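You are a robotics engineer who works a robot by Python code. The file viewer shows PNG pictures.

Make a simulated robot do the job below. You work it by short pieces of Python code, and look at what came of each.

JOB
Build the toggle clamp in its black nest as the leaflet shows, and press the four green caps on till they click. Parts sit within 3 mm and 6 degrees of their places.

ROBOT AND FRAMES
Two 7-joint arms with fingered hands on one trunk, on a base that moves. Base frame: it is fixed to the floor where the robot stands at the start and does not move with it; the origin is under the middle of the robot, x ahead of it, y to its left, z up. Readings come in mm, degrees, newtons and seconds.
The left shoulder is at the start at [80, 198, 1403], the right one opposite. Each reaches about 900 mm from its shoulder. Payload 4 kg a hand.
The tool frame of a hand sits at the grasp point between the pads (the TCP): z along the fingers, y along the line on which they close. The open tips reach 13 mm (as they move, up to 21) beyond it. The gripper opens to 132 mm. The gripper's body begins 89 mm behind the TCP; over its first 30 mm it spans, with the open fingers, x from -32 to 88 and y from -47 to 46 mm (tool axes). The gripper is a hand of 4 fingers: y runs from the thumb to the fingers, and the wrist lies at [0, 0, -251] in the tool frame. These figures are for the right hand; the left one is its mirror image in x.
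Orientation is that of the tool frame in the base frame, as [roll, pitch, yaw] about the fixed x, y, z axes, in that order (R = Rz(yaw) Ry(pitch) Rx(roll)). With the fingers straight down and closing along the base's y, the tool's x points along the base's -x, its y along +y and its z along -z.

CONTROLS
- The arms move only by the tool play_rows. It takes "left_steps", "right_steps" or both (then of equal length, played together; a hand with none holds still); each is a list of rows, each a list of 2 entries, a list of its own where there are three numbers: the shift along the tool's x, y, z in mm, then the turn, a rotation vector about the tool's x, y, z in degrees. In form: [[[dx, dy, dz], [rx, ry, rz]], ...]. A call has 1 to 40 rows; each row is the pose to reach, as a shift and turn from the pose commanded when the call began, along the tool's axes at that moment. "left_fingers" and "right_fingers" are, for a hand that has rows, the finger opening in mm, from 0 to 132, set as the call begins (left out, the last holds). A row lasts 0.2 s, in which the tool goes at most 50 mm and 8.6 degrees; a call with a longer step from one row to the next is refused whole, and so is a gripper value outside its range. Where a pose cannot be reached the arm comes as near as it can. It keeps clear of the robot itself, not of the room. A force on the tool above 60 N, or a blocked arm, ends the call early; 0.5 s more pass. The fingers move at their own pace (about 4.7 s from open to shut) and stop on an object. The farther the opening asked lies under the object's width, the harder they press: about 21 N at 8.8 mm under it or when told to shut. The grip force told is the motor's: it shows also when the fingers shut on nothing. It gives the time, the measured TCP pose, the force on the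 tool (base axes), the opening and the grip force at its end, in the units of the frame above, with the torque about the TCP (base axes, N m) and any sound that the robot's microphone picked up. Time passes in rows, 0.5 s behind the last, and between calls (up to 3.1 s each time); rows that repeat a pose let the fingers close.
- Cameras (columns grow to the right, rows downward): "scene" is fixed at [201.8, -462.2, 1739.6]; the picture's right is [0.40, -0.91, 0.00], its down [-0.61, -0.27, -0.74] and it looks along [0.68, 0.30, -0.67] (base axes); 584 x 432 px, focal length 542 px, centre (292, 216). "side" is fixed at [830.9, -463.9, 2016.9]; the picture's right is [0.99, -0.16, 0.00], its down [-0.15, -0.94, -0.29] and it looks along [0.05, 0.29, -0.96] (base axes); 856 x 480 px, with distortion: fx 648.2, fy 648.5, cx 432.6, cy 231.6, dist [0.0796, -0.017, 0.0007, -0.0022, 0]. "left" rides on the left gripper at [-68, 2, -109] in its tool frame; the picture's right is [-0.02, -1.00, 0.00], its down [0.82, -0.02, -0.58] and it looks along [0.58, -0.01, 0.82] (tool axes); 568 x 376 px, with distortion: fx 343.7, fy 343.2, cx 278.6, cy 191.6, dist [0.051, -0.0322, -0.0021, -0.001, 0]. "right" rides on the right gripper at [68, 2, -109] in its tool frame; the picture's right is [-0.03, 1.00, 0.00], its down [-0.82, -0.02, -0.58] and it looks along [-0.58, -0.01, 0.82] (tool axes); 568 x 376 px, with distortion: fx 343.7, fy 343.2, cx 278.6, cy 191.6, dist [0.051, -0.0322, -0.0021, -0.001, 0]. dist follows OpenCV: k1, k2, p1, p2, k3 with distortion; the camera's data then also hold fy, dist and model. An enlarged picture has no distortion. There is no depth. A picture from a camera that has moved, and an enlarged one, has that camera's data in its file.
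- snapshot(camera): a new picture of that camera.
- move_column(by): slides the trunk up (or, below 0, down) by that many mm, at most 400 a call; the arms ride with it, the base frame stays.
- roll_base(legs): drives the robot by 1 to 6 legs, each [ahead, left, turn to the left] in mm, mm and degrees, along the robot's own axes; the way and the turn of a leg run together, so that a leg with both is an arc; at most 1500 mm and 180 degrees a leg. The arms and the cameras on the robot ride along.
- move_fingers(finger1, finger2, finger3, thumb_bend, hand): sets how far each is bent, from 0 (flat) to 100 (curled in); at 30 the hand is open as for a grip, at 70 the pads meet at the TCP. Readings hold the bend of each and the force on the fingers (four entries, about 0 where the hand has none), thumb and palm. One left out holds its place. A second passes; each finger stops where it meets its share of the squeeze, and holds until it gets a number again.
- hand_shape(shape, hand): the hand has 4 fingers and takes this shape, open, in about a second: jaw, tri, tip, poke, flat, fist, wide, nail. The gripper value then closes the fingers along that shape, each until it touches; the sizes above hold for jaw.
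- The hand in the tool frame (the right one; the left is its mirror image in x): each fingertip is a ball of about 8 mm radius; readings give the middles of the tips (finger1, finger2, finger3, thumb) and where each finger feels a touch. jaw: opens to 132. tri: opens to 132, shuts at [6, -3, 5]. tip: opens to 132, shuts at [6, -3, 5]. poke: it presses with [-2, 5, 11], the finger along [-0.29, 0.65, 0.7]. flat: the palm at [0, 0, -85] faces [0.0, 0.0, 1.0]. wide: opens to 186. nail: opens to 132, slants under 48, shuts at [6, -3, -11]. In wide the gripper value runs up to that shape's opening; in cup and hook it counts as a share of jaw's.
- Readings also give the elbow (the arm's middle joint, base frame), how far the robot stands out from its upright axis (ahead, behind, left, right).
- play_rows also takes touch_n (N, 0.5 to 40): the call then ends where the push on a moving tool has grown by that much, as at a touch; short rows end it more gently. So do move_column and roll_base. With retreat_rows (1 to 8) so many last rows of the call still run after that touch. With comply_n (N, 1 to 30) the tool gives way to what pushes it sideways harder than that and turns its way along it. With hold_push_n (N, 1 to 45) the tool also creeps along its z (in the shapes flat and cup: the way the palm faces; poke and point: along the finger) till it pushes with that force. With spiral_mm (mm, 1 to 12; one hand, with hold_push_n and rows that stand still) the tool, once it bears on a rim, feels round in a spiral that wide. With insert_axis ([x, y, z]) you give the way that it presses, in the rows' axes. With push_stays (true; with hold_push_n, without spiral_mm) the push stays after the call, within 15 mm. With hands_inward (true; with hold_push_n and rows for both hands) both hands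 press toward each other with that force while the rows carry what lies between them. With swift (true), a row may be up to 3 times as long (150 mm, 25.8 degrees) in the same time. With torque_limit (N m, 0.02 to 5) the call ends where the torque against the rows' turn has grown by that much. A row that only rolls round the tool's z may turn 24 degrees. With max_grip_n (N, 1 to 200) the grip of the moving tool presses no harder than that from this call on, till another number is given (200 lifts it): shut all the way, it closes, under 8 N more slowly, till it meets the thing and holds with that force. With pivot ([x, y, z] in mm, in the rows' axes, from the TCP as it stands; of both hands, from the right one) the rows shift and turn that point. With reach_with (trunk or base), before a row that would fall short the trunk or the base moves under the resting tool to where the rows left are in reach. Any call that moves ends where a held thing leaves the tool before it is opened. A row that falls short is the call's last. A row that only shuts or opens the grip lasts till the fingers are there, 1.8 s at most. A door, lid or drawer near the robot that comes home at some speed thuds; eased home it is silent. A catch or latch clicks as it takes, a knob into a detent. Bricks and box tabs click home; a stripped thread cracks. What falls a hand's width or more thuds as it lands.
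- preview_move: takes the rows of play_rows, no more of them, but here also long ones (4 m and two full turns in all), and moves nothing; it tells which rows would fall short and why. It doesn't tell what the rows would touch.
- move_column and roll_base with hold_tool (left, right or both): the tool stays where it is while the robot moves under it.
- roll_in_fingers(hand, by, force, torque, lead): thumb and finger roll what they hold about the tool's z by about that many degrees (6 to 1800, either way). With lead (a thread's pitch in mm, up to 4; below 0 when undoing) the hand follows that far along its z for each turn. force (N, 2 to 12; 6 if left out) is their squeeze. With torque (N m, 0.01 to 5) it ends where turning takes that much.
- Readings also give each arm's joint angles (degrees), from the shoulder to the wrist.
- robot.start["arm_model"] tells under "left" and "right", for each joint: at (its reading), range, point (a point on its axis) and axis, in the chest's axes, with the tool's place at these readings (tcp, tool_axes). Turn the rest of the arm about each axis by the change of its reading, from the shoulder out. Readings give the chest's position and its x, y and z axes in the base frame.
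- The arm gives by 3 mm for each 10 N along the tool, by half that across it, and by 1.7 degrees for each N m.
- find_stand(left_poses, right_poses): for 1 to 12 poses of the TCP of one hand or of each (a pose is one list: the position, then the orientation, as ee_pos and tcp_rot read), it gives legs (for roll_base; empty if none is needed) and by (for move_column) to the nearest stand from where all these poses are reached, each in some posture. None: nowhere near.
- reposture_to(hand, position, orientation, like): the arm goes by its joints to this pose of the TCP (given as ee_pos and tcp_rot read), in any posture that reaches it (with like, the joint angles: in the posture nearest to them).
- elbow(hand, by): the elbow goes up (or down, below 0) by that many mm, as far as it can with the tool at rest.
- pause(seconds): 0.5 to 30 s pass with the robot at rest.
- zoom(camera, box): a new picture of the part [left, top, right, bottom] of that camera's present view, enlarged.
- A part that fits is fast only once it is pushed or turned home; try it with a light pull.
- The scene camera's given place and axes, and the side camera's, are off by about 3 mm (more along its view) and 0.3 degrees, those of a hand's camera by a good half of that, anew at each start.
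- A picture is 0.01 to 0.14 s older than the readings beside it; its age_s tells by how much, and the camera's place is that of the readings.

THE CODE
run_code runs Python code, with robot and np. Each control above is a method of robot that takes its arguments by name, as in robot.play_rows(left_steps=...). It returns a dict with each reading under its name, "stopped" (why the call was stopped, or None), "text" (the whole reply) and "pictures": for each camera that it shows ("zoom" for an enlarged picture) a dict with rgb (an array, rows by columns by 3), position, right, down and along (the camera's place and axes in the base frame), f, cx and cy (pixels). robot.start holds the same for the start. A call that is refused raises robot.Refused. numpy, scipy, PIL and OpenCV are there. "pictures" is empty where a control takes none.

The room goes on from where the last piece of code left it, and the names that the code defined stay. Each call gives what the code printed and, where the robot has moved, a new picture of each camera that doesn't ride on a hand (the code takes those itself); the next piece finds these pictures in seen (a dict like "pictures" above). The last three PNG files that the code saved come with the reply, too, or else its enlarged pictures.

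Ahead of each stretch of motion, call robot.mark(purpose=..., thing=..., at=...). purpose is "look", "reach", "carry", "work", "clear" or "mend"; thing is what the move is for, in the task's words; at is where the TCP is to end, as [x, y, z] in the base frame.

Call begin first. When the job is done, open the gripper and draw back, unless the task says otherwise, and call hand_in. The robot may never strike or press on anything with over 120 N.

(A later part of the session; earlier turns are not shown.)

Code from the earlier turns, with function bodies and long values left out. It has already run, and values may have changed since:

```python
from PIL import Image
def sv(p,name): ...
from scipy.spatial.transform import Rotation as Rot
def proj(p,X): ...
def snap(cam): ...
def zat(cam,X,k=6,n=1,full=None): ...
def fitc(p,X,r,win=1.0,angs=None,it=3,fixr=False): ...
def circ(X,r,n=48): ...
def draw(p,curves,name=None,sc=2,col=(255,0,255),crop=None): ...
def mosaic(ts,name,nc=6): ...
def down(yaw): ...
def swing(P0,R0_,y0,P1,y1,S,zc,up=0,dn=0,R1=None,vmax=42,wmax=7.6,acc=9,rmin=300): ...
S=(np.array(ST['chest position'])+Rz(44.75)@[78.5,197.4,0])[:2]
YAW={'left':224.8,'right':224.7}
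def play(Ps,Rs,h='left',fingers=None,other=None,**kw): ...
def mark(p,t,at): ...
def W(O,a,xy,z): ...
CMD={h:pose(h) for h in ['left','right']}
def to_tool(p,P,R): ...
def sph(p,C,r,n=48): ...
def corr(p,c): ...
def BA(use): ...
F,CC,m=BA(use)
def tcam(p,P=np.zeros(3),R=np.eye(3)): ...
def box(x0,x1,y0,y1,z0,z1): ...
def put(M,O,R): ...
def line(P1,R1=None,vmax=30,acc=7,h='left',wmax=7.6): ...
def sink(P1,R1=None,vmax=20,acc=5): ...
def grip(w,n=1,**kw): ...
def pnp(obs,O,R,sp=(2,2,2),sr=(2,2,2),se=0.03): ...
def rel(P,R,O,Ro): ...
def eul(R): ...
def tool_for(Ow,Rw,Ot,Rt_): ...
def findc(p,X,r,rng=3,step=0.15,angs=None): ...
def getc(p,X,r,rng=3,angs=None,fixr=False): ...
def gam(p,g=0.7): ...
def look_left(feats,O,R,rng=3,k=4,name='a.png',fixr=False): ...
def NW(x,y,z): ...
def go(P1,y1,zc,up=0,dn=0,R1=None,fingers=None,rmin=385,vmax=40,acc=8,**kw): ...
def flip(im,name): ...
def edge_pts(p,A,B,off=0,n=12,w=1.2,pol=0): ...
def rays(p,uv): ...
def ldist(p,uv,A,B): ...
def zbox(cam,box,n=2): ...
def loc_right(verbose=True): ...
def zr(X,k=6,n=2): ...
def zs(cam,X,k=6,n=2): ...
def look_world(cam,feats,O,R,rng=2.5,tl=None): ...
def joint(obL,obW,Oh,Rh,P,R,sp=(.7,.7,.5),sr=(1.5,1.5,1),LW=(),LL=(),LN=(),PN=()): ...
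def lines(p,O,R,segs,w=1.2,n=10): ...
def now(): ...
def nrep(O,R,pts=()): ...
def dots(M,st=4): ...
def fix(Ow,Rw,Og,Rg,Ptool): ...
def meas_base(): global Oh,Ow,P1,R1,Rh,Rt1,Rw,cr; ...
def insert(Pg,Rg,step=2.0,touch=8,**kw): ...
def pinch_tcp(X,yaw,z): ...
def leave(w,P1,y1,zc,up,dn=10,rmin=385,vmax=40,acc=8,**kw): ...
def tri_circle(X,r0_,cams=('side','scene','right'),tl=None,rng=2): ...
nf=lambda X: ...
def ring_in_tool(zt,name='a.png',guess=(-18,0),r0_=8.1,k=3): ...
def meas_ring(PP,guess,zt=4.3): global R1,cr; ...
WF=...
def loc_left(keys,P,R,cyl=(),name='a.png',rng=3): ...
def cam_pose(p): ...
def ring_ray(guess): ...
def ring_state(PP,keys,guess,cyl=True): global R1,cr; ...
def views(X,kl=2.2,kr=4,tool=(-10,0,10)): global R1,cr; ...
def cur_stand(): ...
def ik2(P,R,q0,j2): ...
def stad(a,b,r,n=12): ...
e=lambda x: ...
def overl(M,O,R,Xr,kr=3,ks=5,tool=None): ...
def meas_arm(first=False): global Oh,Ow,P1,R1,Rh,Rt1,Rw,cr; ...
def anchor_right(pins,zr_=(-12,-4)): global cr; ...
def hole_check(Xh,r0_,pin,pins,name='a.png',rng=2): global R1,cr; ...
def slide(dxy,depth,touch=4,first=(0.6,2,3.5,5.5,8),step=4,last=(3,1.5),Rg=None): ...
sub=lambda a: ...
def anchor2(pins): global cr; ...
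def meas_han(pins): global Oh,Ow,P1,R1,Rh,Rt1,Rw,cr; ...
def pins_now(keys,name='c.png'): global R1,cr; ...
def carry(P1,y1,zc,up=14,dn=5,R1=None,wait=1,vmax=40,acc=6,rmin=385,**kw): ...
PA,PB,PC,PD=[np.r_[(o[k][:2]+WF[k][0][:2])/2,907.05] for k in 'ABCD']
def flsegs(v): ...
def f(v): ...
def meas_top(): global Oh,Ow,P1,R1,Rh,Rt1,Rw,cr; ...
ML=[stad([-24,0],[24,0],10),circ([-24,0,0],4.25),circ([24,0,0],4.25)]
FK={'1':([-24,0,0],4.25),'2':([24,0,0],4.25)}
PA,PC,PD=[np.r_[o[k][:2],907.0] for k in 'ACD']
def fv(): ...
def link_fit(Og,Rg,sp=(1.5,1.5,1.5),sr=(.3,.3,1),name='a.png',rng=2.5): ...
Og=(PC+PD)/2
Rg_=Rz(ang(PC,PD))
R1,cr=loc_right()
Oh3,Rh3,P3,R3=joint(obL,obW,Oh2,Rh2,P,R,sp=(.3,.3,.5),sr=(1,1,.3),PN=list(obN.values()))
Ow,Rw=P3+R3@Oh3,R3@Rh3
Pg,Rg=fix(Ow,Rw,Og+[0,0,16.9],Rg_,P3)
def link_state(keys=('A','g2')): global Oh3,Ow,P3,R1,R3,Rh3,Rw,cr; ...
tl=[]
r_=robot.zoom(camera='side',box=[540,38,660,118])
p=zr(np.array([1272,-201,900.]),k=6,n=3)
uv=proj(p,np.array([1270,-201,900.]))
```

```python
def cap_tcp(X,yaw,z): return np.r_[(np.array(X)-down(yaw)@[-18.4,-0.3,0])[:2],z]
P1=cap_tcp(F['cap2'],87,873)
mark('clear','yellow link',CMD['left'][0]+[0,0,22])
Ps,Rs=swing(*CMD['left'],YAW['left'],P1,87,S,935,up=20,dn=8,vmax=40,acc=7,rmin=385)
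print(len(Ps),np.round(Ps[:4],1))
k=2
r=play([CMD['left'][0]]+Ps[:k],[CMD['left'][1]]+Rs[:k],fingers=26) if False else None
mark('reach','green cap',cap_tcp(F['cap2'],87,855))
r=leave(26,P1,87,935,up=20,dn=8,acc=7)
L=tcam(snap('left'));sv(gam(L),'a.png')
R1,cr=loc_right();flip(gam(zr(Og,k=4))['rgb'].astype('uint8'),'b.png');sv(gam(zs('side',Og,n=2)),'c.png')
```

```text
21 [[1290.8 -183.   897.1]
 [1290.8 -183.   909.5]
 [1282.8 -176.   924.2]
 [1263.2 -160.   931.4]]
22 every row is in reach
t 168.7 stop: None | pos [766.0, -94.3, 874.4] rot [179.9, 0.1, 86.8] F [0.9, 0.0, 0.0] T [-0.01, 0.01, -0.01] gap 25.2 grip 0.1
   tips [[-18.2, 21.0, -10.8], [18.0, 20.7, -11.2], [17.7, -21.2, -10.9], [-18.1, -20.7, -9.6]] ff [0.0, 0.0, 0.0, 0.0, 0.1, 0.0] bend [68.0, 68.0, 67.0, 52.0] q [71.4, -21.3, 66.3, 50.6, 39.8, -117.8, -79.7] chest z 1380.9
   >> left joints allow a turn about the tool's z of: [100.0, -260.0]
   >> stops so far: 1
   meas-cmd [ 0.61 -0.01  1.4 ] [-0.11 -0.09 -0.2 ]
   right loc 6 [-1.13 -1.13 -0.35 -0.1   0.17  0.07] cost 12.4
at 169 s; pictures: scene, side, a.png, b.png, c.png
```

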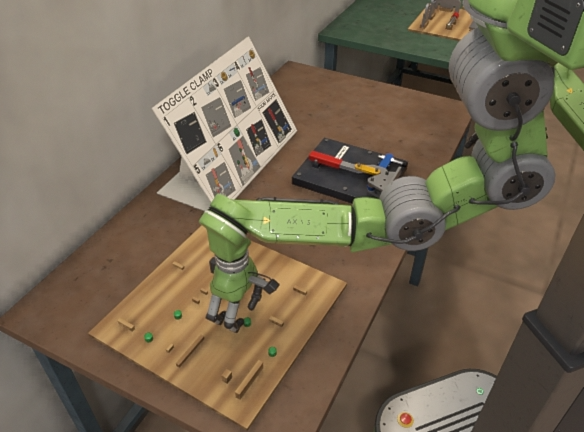

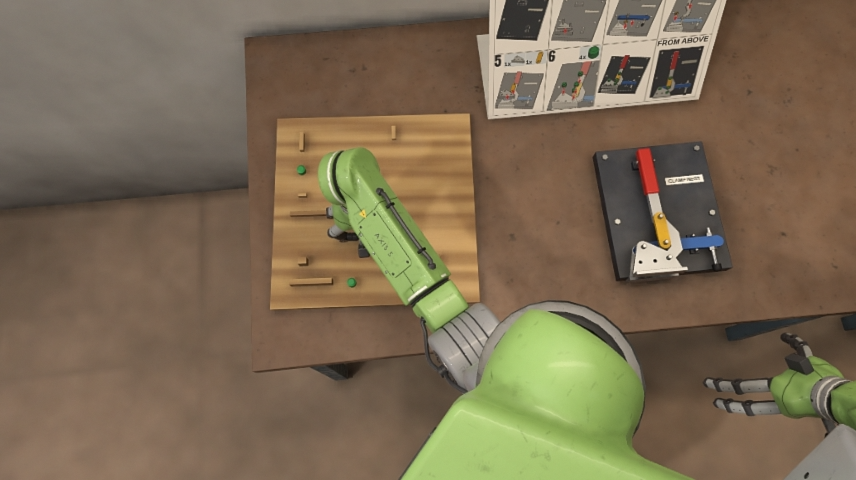

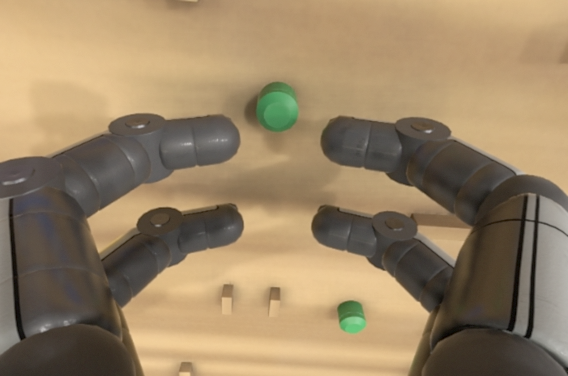

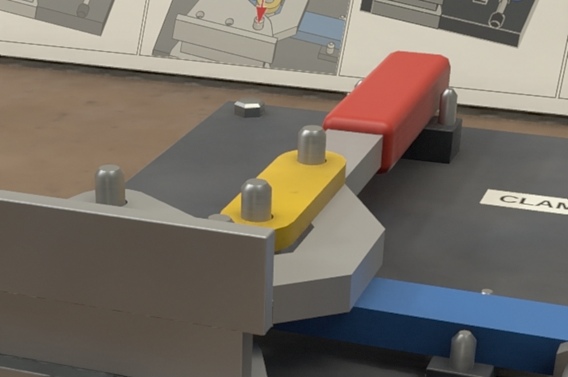

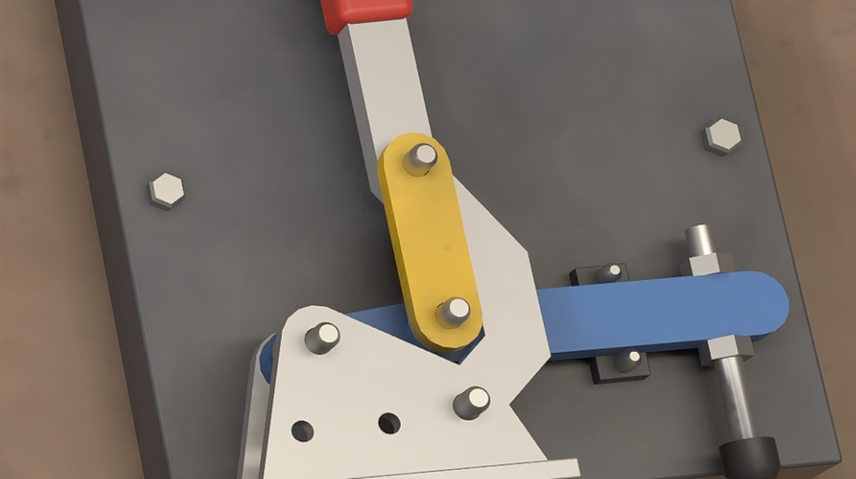

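```python
tl=[]
for nm,X in(('A',PA),('B',PB),('C',PC),('D',PD)):
    Xn,e=tri_circle(X,2.75,cams=('side','scene'),rng=1.2,tl=tl);print(nm,Xn,Xn-X,e)
mosaic(tl,'c.png',4)
P,R=now();Xt=R.T@(F['cap2']-P);full=tcam(snap('left'));p=tcam(zat('left',Xt+[0,0,5],k=5,full=full,n=2))
Xa,ra,ea,_=getc(p,Xt,5,rng=3);print('pred',Xt,'top',Xa,ra,ea)
for h in(2,2.5,3,3.5):
    Xb,rb,eb,_=fitc(p,Xa+[0,0,h],8,win=0.6,angs=np.r_[np.arange(-60,61,5),np.arange(120,241,5)]);print(h,Xb-Xa,rb,eb)
for h in(13,14,15):
    Xb,rb,eb,_=fitc(p,Xa+[0,0,h],8,win=0.8,angs=np.arange(125,236,5),fixr=True);print(h,Xb-Xa,rb,eb)
draw(gam(p),dots([circ(Xa,5),circ(Xa+[0,0,3],8),circ(Xa+[0,0,14],8)]),'a.png')
X4=R.T@(F['cap4']-P);p4=tcam(zat('left',X4,k=6,full=full,n=2));print(X4,getc(p4,X4,5,rng=4)[:3])
```

```text
A [1246.84 -213.08  906.36] [ 0.25  0.31 -0.64] 0.13
B [1285.26 -239.39  907.3 ] [-0.09 -0.12  0.25] 0.07
C [1286.54 -212.24  907.41] [-0.24 -0.24  0.41] 0.47
D [1289.45 -163.43  906.53] [ 0.35 -0.24 -0.47] 0.05
pred [-18.75  -0.5   10.12] top [-21.48  -1.26  10.12] 4.88008285968649 0.10891773868398338
2 [0.19 0.26 2.  ] 7.987257697278869 0.13385097308253568
2.5 [0.14 0.24 2.5 ] 8.218368042156515 0.14661089060560145
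3 [-0.    0.61  3.  ] 8.141533926001545 0.1326696523922508
3.5 [0.08 0.22 3.5 ] 7.946076545665902 0.15767084711886592
13 [ 0.42  0.47 13.  ] 8 0.16705520168458632
14 [ 0.36  0.33 14.  ] 8 0.21588065505494566
15 [ 0.32  0.55 15.  ] 8 0.19067261564394433
[114.78 -48.72   9.84] (array([115.31, -47.81,   9.84]), np.float64(4.996652538952824), 0.02339867870811929)
at 169 s; pictures: c.png, a.png
```

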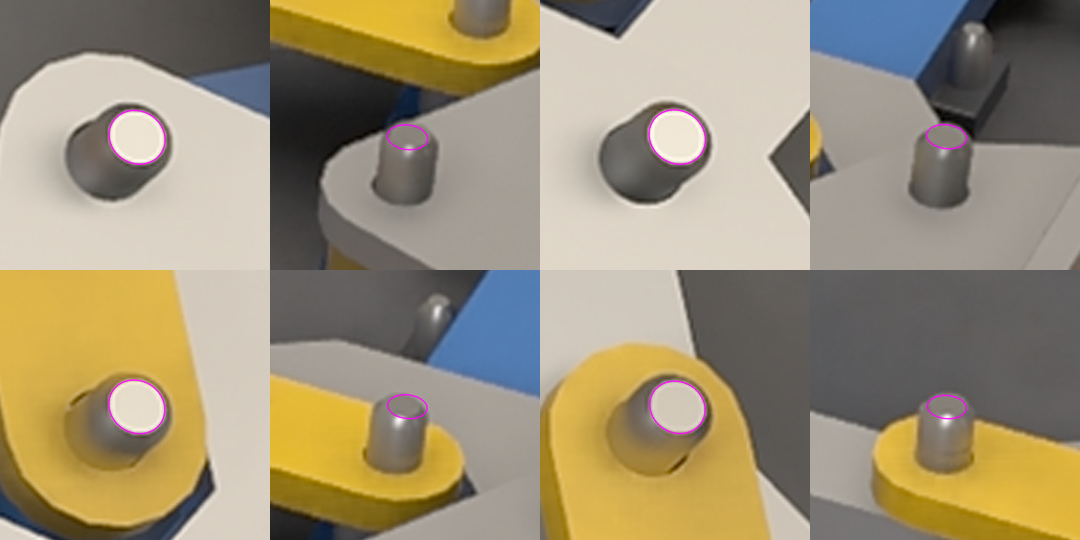

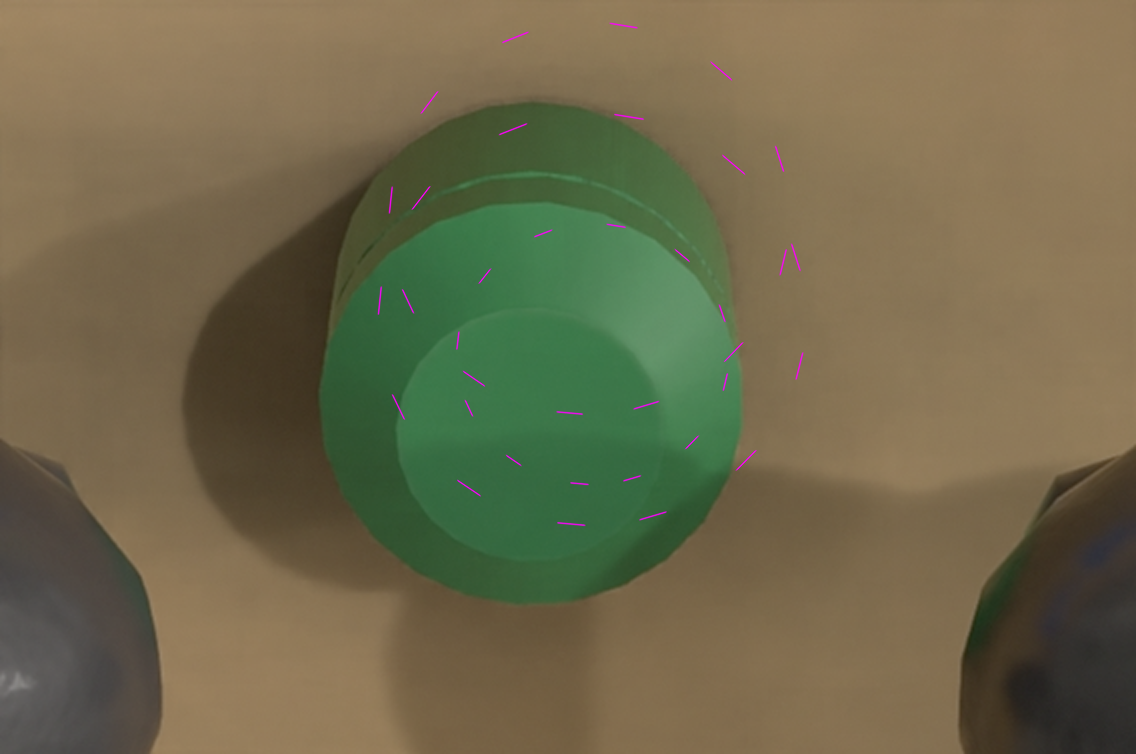

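```python
Xs,rs,es,_=getc(p,Xt+[0,0,3],8,rng=3);print('shoulder',Xs,rs,es)
Xa,ra,ea,_=fitc(p,Xs-[0,0,3],5,win=.5);print('top',Xa,ra,ea)
for h in(13,14,15):
    Xb,rb,eb,_=fitc(p,Xa+[0,0,h],8,win=0.8,angs=np.arange(125,236,5),fixr=True);print(h,Xb-Xa,rb,eb)
draw(gam(p),dots([circ(Xa,5),circ(Xa+[0,0,3],8),circ(Xa+[0,0,14],8)]),'a.png')
for nm,X in(('A',PA),('B',PB),('C',PC),('D',PD)):
    q=zs('side',X,n=3);print(nm,getc(q,X,2.75,rng=1.2)[0]-X)
```

```text
shoulder [-18.11   0.93  13.12] 8.030312187985968 0.011158314699717635
top [-18.29   0.96  10.12] 4.978559293042193 0.018327998370407883
13 [-0.37 -0.03 13.  ] 8 0.02111908239519167
14 [-0.05 -0.05 14.  ] 8 0.01808219374588437
15 [ 0.26 -0.05 15.  ] 8 0.004456240751592233
A [-0.   -0.01  0.  ]
B [ 0.01 -0.02  0.  ]
C [-0.07  0.31  0.  ]
D [ 0.15 -0.44  0.  ]
at 169 s; pictures: a.png
```

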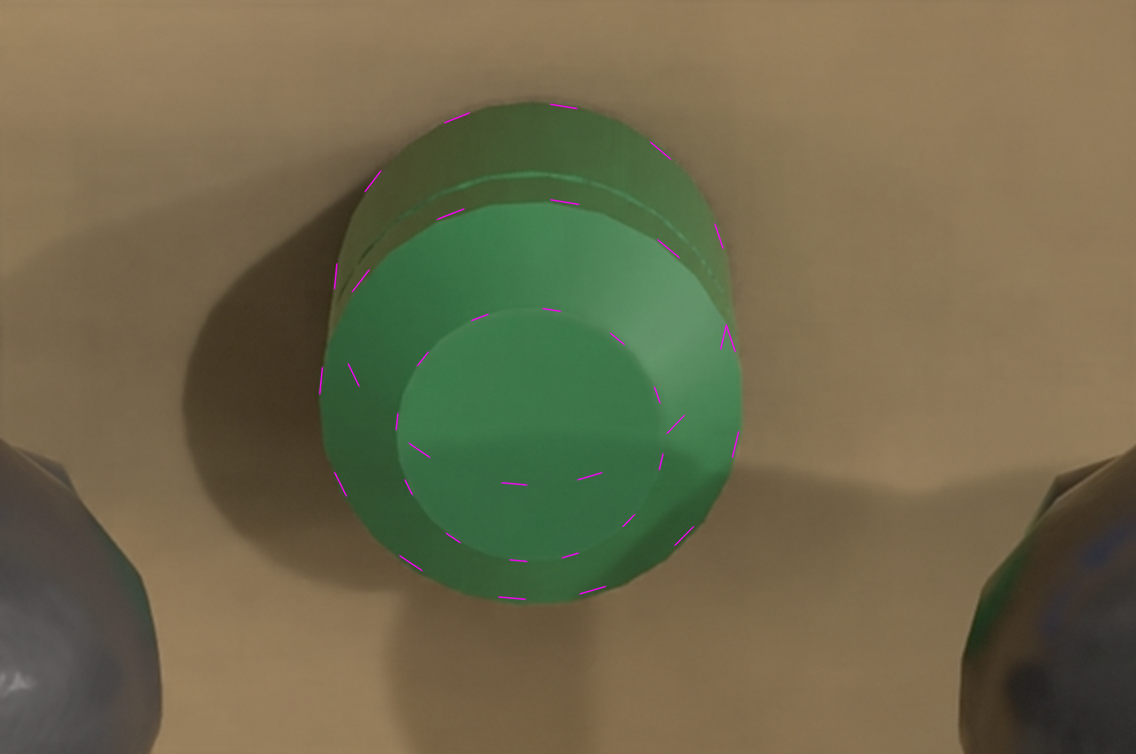

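```python
PC=PC+[-0.07,0.31,0];PD=PD+[0.15,-0.44,0];WF['C']=(PC,2.75);WF['D']=(PD,2.75)
def cap_left(guess,rng=3,name='a.png',k=4):
    """guess: centre of the cap's top in the tool frame"""
    g=np.array(guess,float);full=tcam(snap('left'));p=tcam(zat('left',g+[0,0,5],k=k,full=full,n=2))
    an=np.r_[np.arange(-55,56,5),np.arange(125,236,5)]
    Xs=findc(p,g+[0,0,2.5],8,rng,angs=an);Xs,rs,es,_=fitc(p,Xs,8,win=.45,it=2,angs=an)
    Xa,ra,ea,_=fitc(p,Xs-[0,0,2.5],5,win=.5);Xb,rb,eb,_=fitc(p,Xs+[0,0,11.7],8,win=.8,angs=np.arange(125,236,5),fixr=True)
    print('   cap top',Xa,'r %.2f e %.3f'%(ra,ea),'shoulder',Xs,'r %.2f e %.3f'%(rs,es),'bottom',Xb,'e %.3f'%eb)
    if name: draw(gam(p),dots([circ(Xa,5),circ(Xs,8),circ(Xb,8)]),name)
    return Xs-[0,0,2.5]
Pc,Rc=CMD['left'];Pg=Pc+Rc@(np.array([-18.3,0.95,9.9])-[-18.4,-0.3,-9.0])
r=play(*sink(Pg,acc=4))
Xc=cap_left([-18.4,-0.3,-9]);P,R=now();print(R.T@(F['cap2']-P))
sv(gam(zs('scene',F['cap2'],n=2)),'b.png')
```

```text
t 169.8 stop: None | pos [765.9, -93.2, 853.9] rot [179.9, 0.1, 86.8] F [0.7, -0.8, 0.5] T [0.02, -0.03, -0.01] gap 25.2 grip 0.0
   tips [[-18.2, 21.0, -10.8], [18.0, 20.7, -11.2], [17.7, -21.2, -10.9], [-18.1, -20.7, -9.6]] ff [0.0, 0.0, 0.0, 0.0, 0.0, 0.1] bend [68.0, 68.0, 67.0, 52.0] q [71.3, -19.7, 63.0, 49.8, 37.8, -114.0, -81.6] chest z 1380.9
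   >> left joints allow a turn about the tool's z of: [100.0, -260.0]
   >> stops so far: 1
   meas-cmd [-0.74  1.05 -0.2 ] [-0.11 -0.09 -0.2 ]
   cap top [-18.85   0.58  -9.  ] r 5.01 e 0.016 shoulder [-18.89   0.57  -6.5 ] r 8.02 e 0.013 bottom [-18.87   0.54   5.2 ] e 0.017
[-19.97  -0.24 -10.05]
at 170 s; pictures: scene, side, a.png, b.png
```

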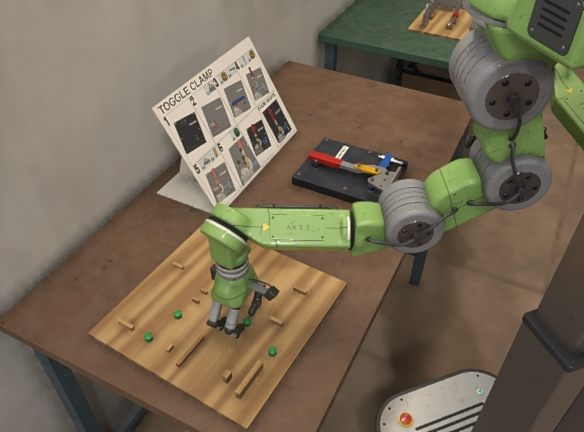

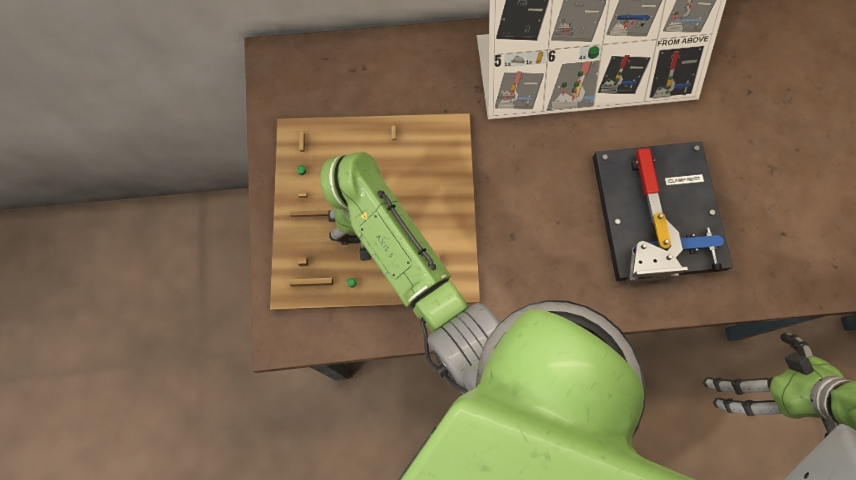

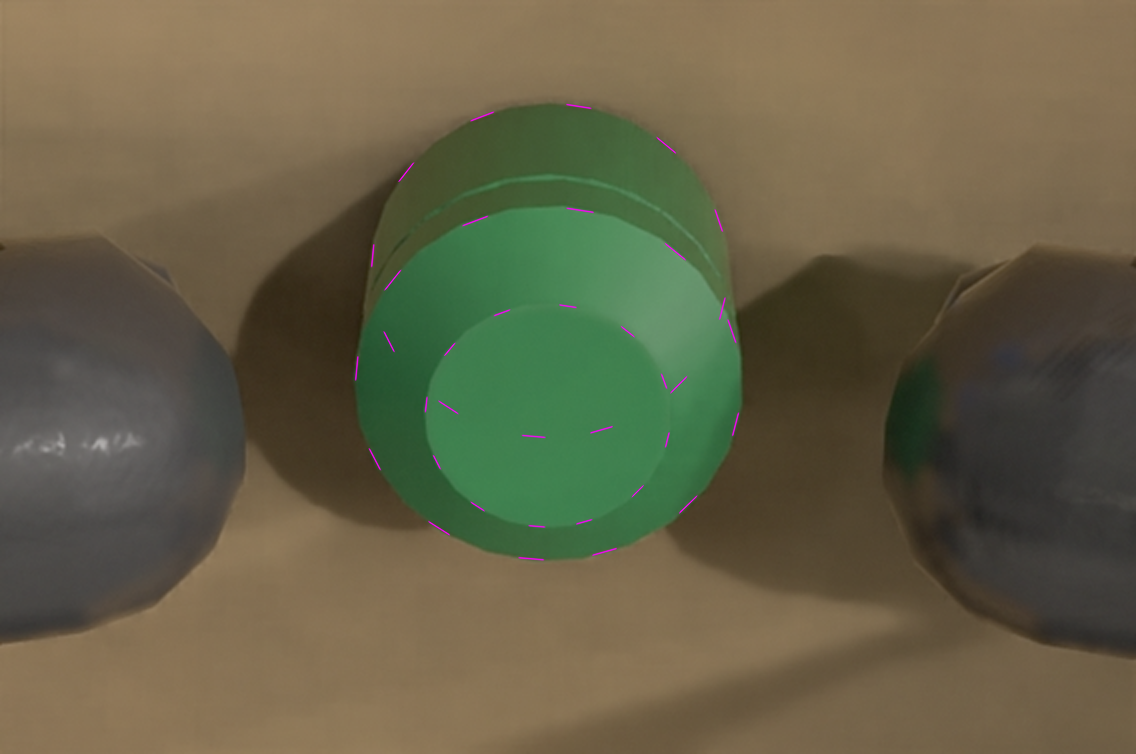

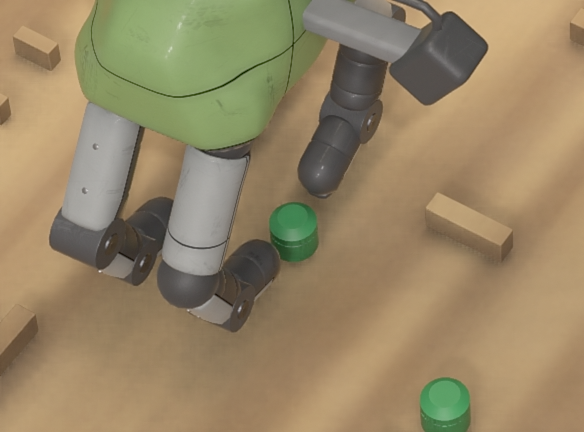

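```python
r=grip(0,4,max_grip_n=7)
Xc=cap_left([-18.8,0,-9.3])
sv(gam(zs('scene',F['cap2'],n=2)),'b.png')
```

```text
t 172.2 stop: None | pos [765.0, -94.1, 854.6] rot [179.9, 0.1, 86.8] F [-0.3, 0.0, 1.4] T [-0.03, 0.03, -0.03] gap 4.6 grip 5.2
   tips [[-18.1, 13.3, -11.3], [18.4, 6.2, -11.1], [18.4, -6.2, -10.8], [-18.9, -13.8, -10.1]] ff [4.2, 0.0, 0.0, 0.0, 4.2, 0.1] bend [72.0, 75.0, 75.0, 57.0] q [71.3, -19.8, 63.1, 49.8, 37.8, -114.2, -81.5] chest z 1380.9
   >> left_mean force: [-0.05, -0.07, 0.83]
   >> left_touch: [[-19.9, 8.0, -5.9], -, -, [-18.8, -7.5, -7.0]]
   >> right_mean force: [-0.1, -0.01, -0.06]
   >> left joints allow a turn about the tool's z of: [100.0, -260.0]
   >> stops so far: 1
   meas-cmd [-1.64  0.15  0.5 ] [-0.11 -0.09 -0.2 ]
   cap top [-19.21   0.02  -9.3 ] r 4.98 e 0.021 shoulder [-19.23   0.01  -6.8 ] r 7.98 e 0.022 bottom [-19.14  -0.04   4.9 ] e 0.019
at 172 s; pictures: scene, side, a.png, b.png
```

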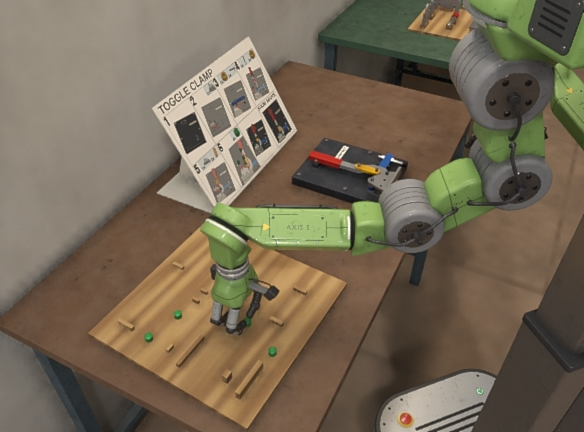

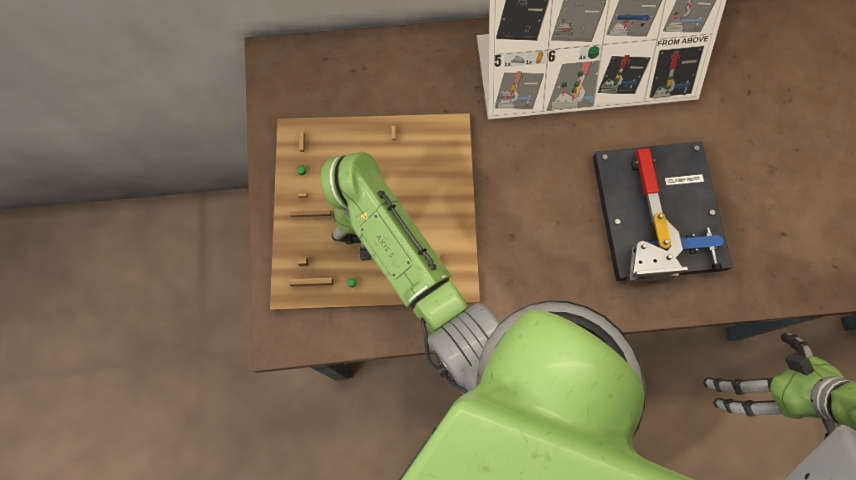

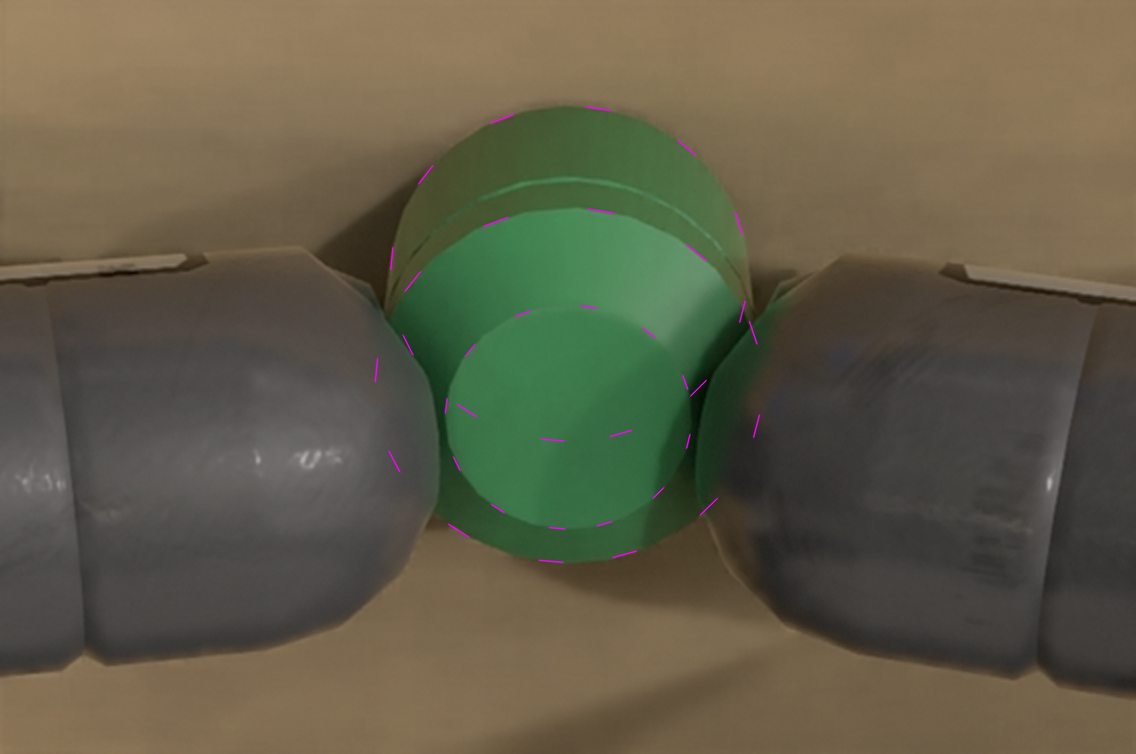

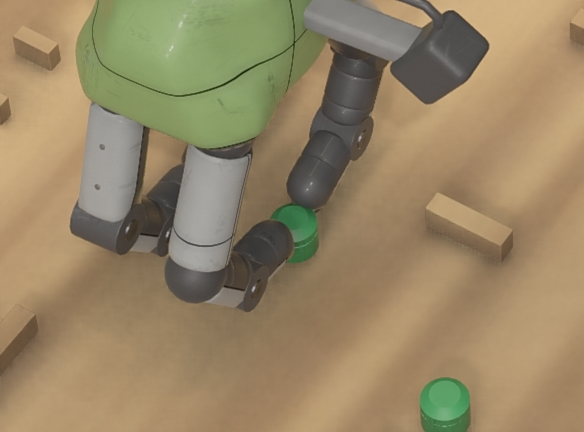

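```python
mark('carry','green cap',cap_tcp(PA,87,905))
r=play(*line(CMD['left'][0]+[0,0,8],acc=4))
Xc=cap_left([-19.2,0,-9.0])
sv(gam(zs('scene',F['cap2'],n=2)),'b.png')
```

```text
t 173.2 stop: None | pos [765.6, -92.6, 861.6] rot [179.9, 0.0, 86.8] F [-0.2, -0.8, 0.4] T [0.01, 0.0, 0.02] gap 4.1 grip 5.2
   tips [[-18.1, 13.3, -11.3], [18.4, 6.2, -11.1], [18.4, -6.2, -10.8], [-18.9, -13.8, -10.1]] ff [4.2, 0.0, 0.1, 0.0, 4.7, 0.0] bend [72.0, 75.0, 75.0, 57.0] q [71.2, -19.8, 62.4, 52.2, 39.1, -116.5, -80.2] chest z 1380.9
   >> left_touch: [[-19.9, 7.7, -5.7], -, -, [-19.0, -8.3, -4.6]]
   >> left joints allow a turn about the tool's z of: [100.0, -260.0]
   >> stops so far: 1
   meas-cmd [-1.04  1.65 -0.5 ] [-0.01 -0.1  -0.2 ]
   cap top [-19.37  -0.05  -9.  ] r 4.96 e 0.023 shoulder [-19.43  -0.04  -6.5 ] r 7.93 e 0.020 bottom [-19.36   0.08   5.2 ] e 0.012
at 173 s; pictures: scene, side, a.png, b.png
```

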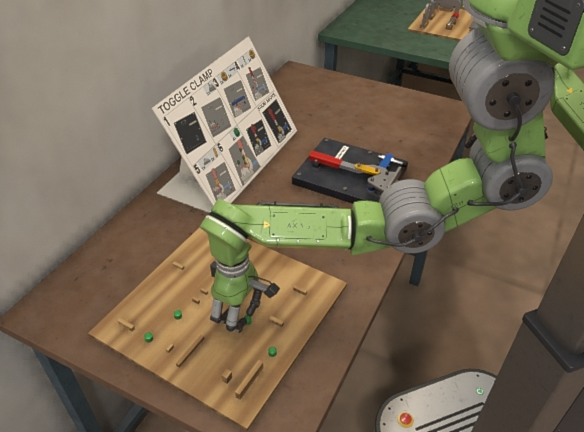

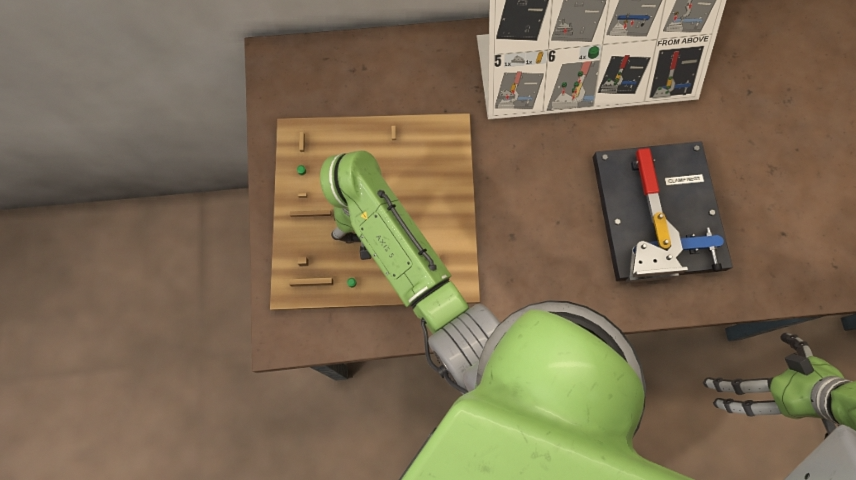

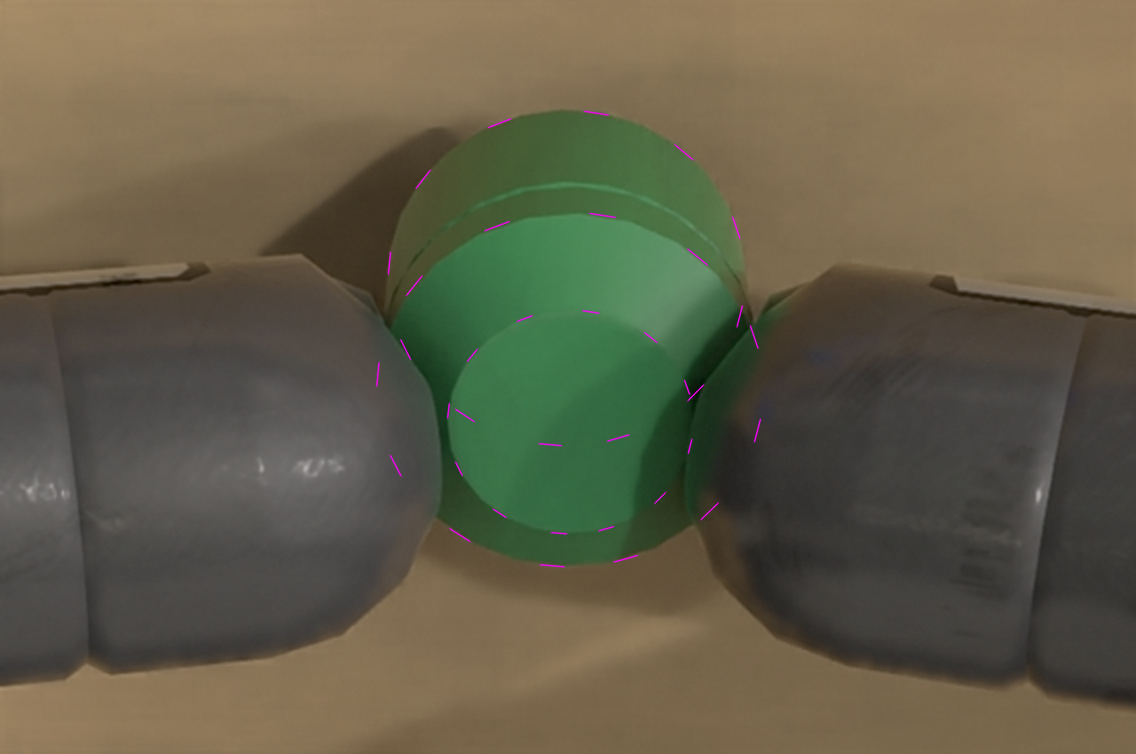

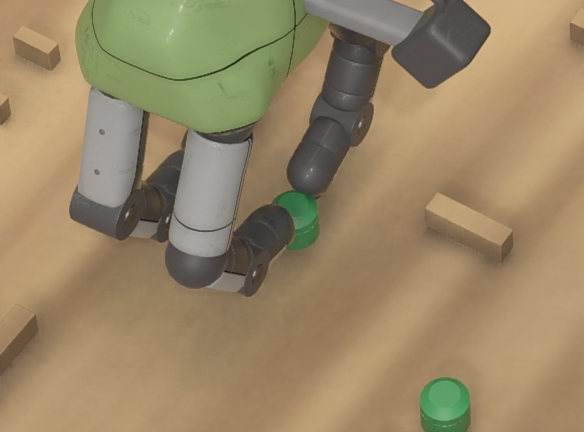

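```python
def cap_hover(PP,yaw,Xc,h=4.5): return PP+[0,0,h]-down(yaw)@(np.array(Xc)+[0,0,14.2])+[1.3,0,0]
def cap_state(PP,keys,guess,cyl=None):
    """cap pose from left, right and scene cameras"""
    global R1,cr
    rv=lambda v:Rot.from_rotvec(np.radians(v)).as_matrix()
    Xc=cap_left(guess,name=None);P,R=now();P,R=loc_left(keys,P+[-1,0,0.5],R,rng=2.5,name=None)
    Rh_=np.diag([1.,-1,-1]);an=np.r_[np.arange(-55,56,5),np.arange(125,236,5)]
    full=tcam(snap('left'));pl=tcam(zat('left',Xc+[0,0,5],k=3,full=full,n=2));q=to_tool(pl,Xc,Rh_);obL={}
    for nm,x,r0_,a in(('t',[0,0,0],5,None),('s',[0,0,-2.5],8,an),('b',[0,0,-14.2],8,np.arange(125,236,5))):
        obL[nm]=(pl,fitc(q,x,r0_,win=.7,angs=a,fixr=nm=='b')[3],np.array(x,float))
    R1,cr=loc_right();Ow,Rw=P+R@Xc,R@Rh_;pr=zr(Ow-[0,0,12]);ps=zs('scene',Ow,n=3)
    LW=lines(pr,Ow,Rw,[([0,0,-8],[0,0,-13],8)],w=1.3)
    O1,R1_,P1,Rt1=joint(obL,{},Xc,Rh_,P,R,sp=(.5,.5,.4),sr=(3,3,.1),LW=LW)
    Ow,Rw=P1+Rt1@O1,Rt1@R1_;Xb=Ow+Rw@[0,0,-14.2];print('   tcp',P1,'cmd',CMD['left'][0],'| cap bottom - pin top',Xb-PP,'axis',Rw[:,2])
    M=put([circ([0,0,0],5),circ([0,0,-2.5],8),circ([0,0,-14.2],8)],Ow,Rw)+[circ(PP,2.75),circ(PP-[0,0,9.3],4)]
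    draw(gam(pl),dots([(c-P1)@Rt1 for c in M]),'a.png');flip(draw(gam(pr),dots(M)),'b.png');uv=proj(ps,Xb);draw(gam(ps),dots(M),'c.png',sc=4,crop=(uv[0],uv[1],90))
    return Xb,Rw,O1
r=carry(cap_hover(PA,87,[-19.1,0,-8.3]),87,935,up=4,dn=5,wait=0)
Xb,Rw,Xc=cap_state(PA,['C','n2'],[-19.1,0,-8.3]) if False else cap_state(PA,['B'],[-19.1,0,-8.3])
sv(gam(tcam(snap('left'))),'a.png')
```

```text
21 every row is in reach
t 178.3 stop: None | pos [1247.4, -194.7, 916.1] rot [179.9, 0.1, 86.8] F [-0.5, -0.8, -0.5] T [-0.02, 0.01, 0.02] gap 3.9 grip 5.0
   tips [[-18.1, 13.3, -11.3], [17.6, 5.0, -10.3], [17.4, -5.8, -10.2], [-18.9, -13.8, -10.1]] ff [4.4, 0.1, 0.1, 0.0, 5.3, 0.1] bend [72.0, 75.0, 75.0, 57.0] q [-5.7, -25.0, 83.2, 38.0, 40.1, -118.3, -2.3] chest z 1381.1
   >> left_touch: [[-19.4, 7.8, -5.3], -, -, [-17.6, -7.6, -5.1]]
   >> left joints allow a turn about the tool's z of: [190.0, -170.0]
   >> stops so far: 1
   meas-cmd [-1.49 -0.38 -1.3 ] [-0.11 -0.09 -0.2 ]
   cap top [-19.06  -0.24  -8.3 ] r 4.97 e 0.023 shoulder [-19.13  -0.23  -5.8 ] r 7.98 e 0.028 bottom [-19.13   0.06   5.9 ] e 0.009
    B d [-0.51 -0.53  0.  ] r 2.73 e 0.005
   left loc [ 0.42  0.47  0.22 -0.   -0.    0.01] cost 0.3
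   right loc 5 [-0.84 -0.46 -1.2  -0.07  0.14  0.07] cost 13.4
   joint: part [ 0.    0.14  0.02 -1.25 -0.14 -0.  ] tool [0.05 0.07 0.   0.   0.   0.  ] cost 0.9
   tcp [1246.56 -194.18  916.77] cmd [1248.89 -194.32  917.4 ] | cap bottom - pin top [-1.09  0.09  3.94] axis [-0.02  0.01  1.  ]
at 178 s; pictures: scene, side, b.png, c.png, a.png
```

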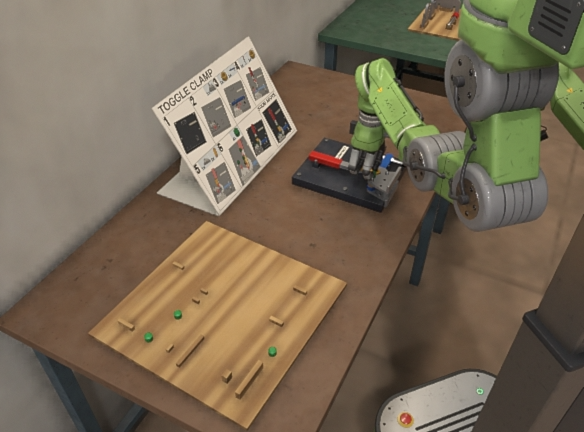

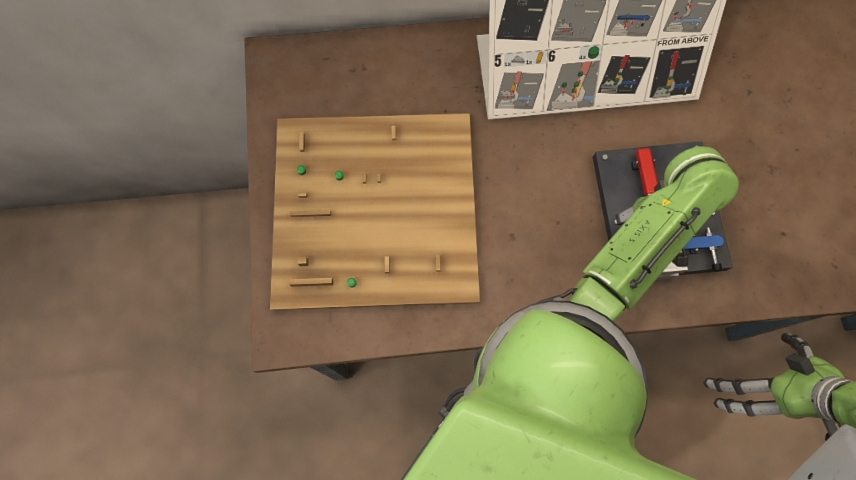

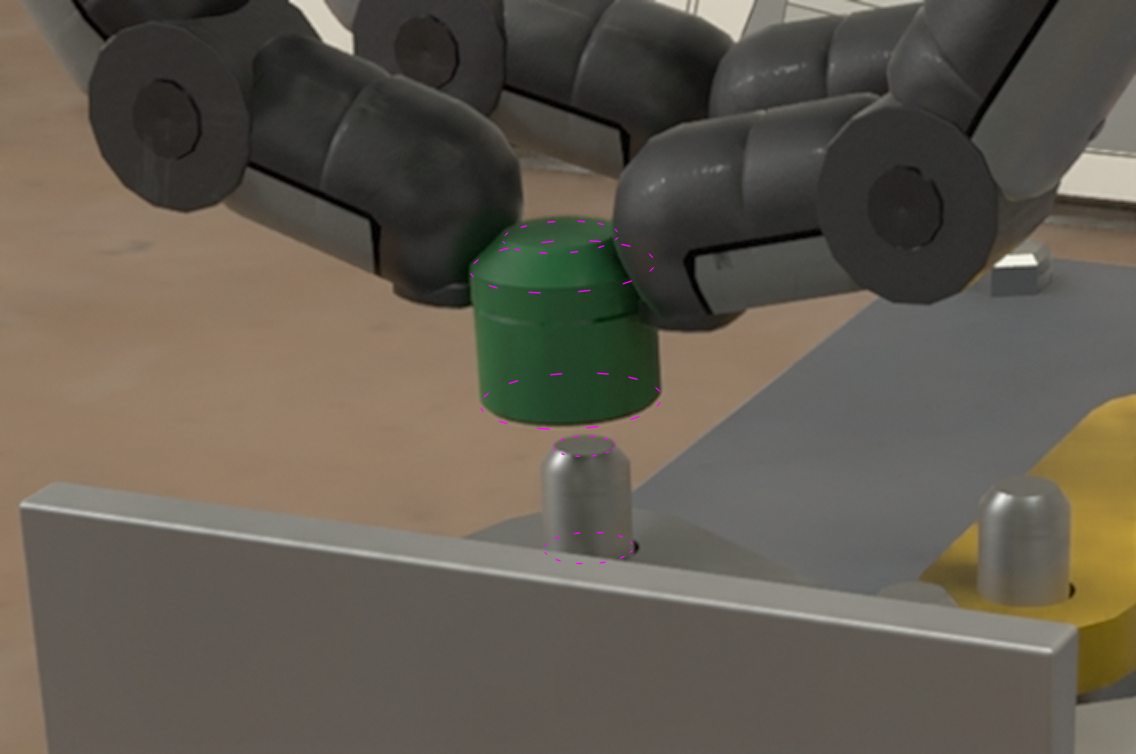

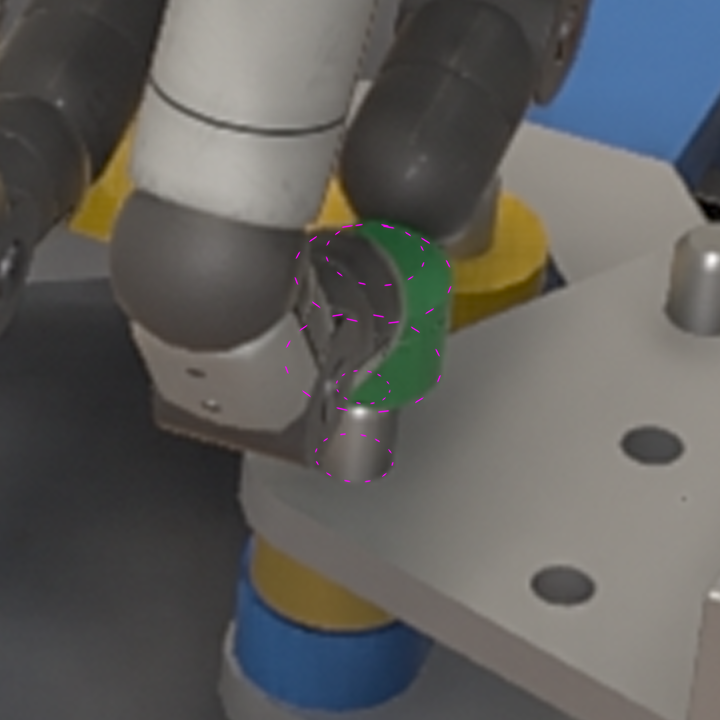

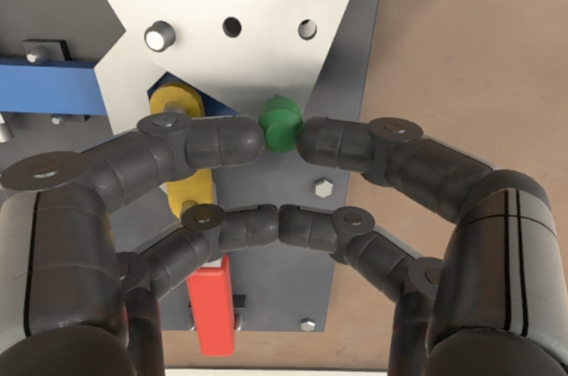

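```python
r=slide(np.array([1.25,0.0]),13.3,touch=4,first=(0.8,2.4,4,5.5,7),step=2,last=(1.5,))
def cap_view(PP,name='b.png'):
    global R1,cr
    R1,cr=loc_right(False);pr=zr(PP);flip(draw(gam(pr),dots([circ(PP,2.75),circ(PP-[0,0,9.3],8),circ(PP+[0,0,4.9],5),circ(PP+[0,0,2.4],8)])),name)
    ps=zs('scene',PP,n=3);uv=proj(ps,PP);draw(gam(ps),dots([circ(PP-[0,0,9.3],8)]),'c.png',sc=4,crop=(uv[0],uv[1],100))
cap_view(PA);Xc=cap_left(Xc)
```

```text
t 180.5 stop: None | pos [1248.1, -194.2, 905.2] rot [179.9, 0.1, 86.8] F [0.1, -0.9, 0.2] T [0.01, -0.01, 0.02] gap 3.9 grip 5.3
   tips [[-18.1, 13.3, -11.3], [17.6, 5.0, -10.3], [17.4, -5.8, -10.2], [-18.9, -13.8, -10.1]] ff [4.9, 0.0, 0.0, 0.2, 5.2, 0.0] bend [72.0, 75.0, 75.0, 57.0] q [-5.8, -23.5, 79.4, 39.7, 39.6, -117.4, -2.6] chest z 1381.1
   >> left_touch: [[-20.4, 8.1, -4.4], -, -, [-18.3, -7.5, -5.4]]
   >> left joints allow a turn about the tool's z of: [180.0, -180.0]
   >> stops so far: 1
   meas-cmd [-2.04  0.12  1.1 ] [-0.11 -0.09 -0.2 ]
   cap top [-19.06  -0.24  -8.32] r 4.98 e 0.024 shoulder [-19.13  -0.24  -5.82] r 7.96 e 0.027 bottom [-19.15   0.03   5.88] e 0.010
at 181 s; pictures: scene, side, b.png, c.png, a.png
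```

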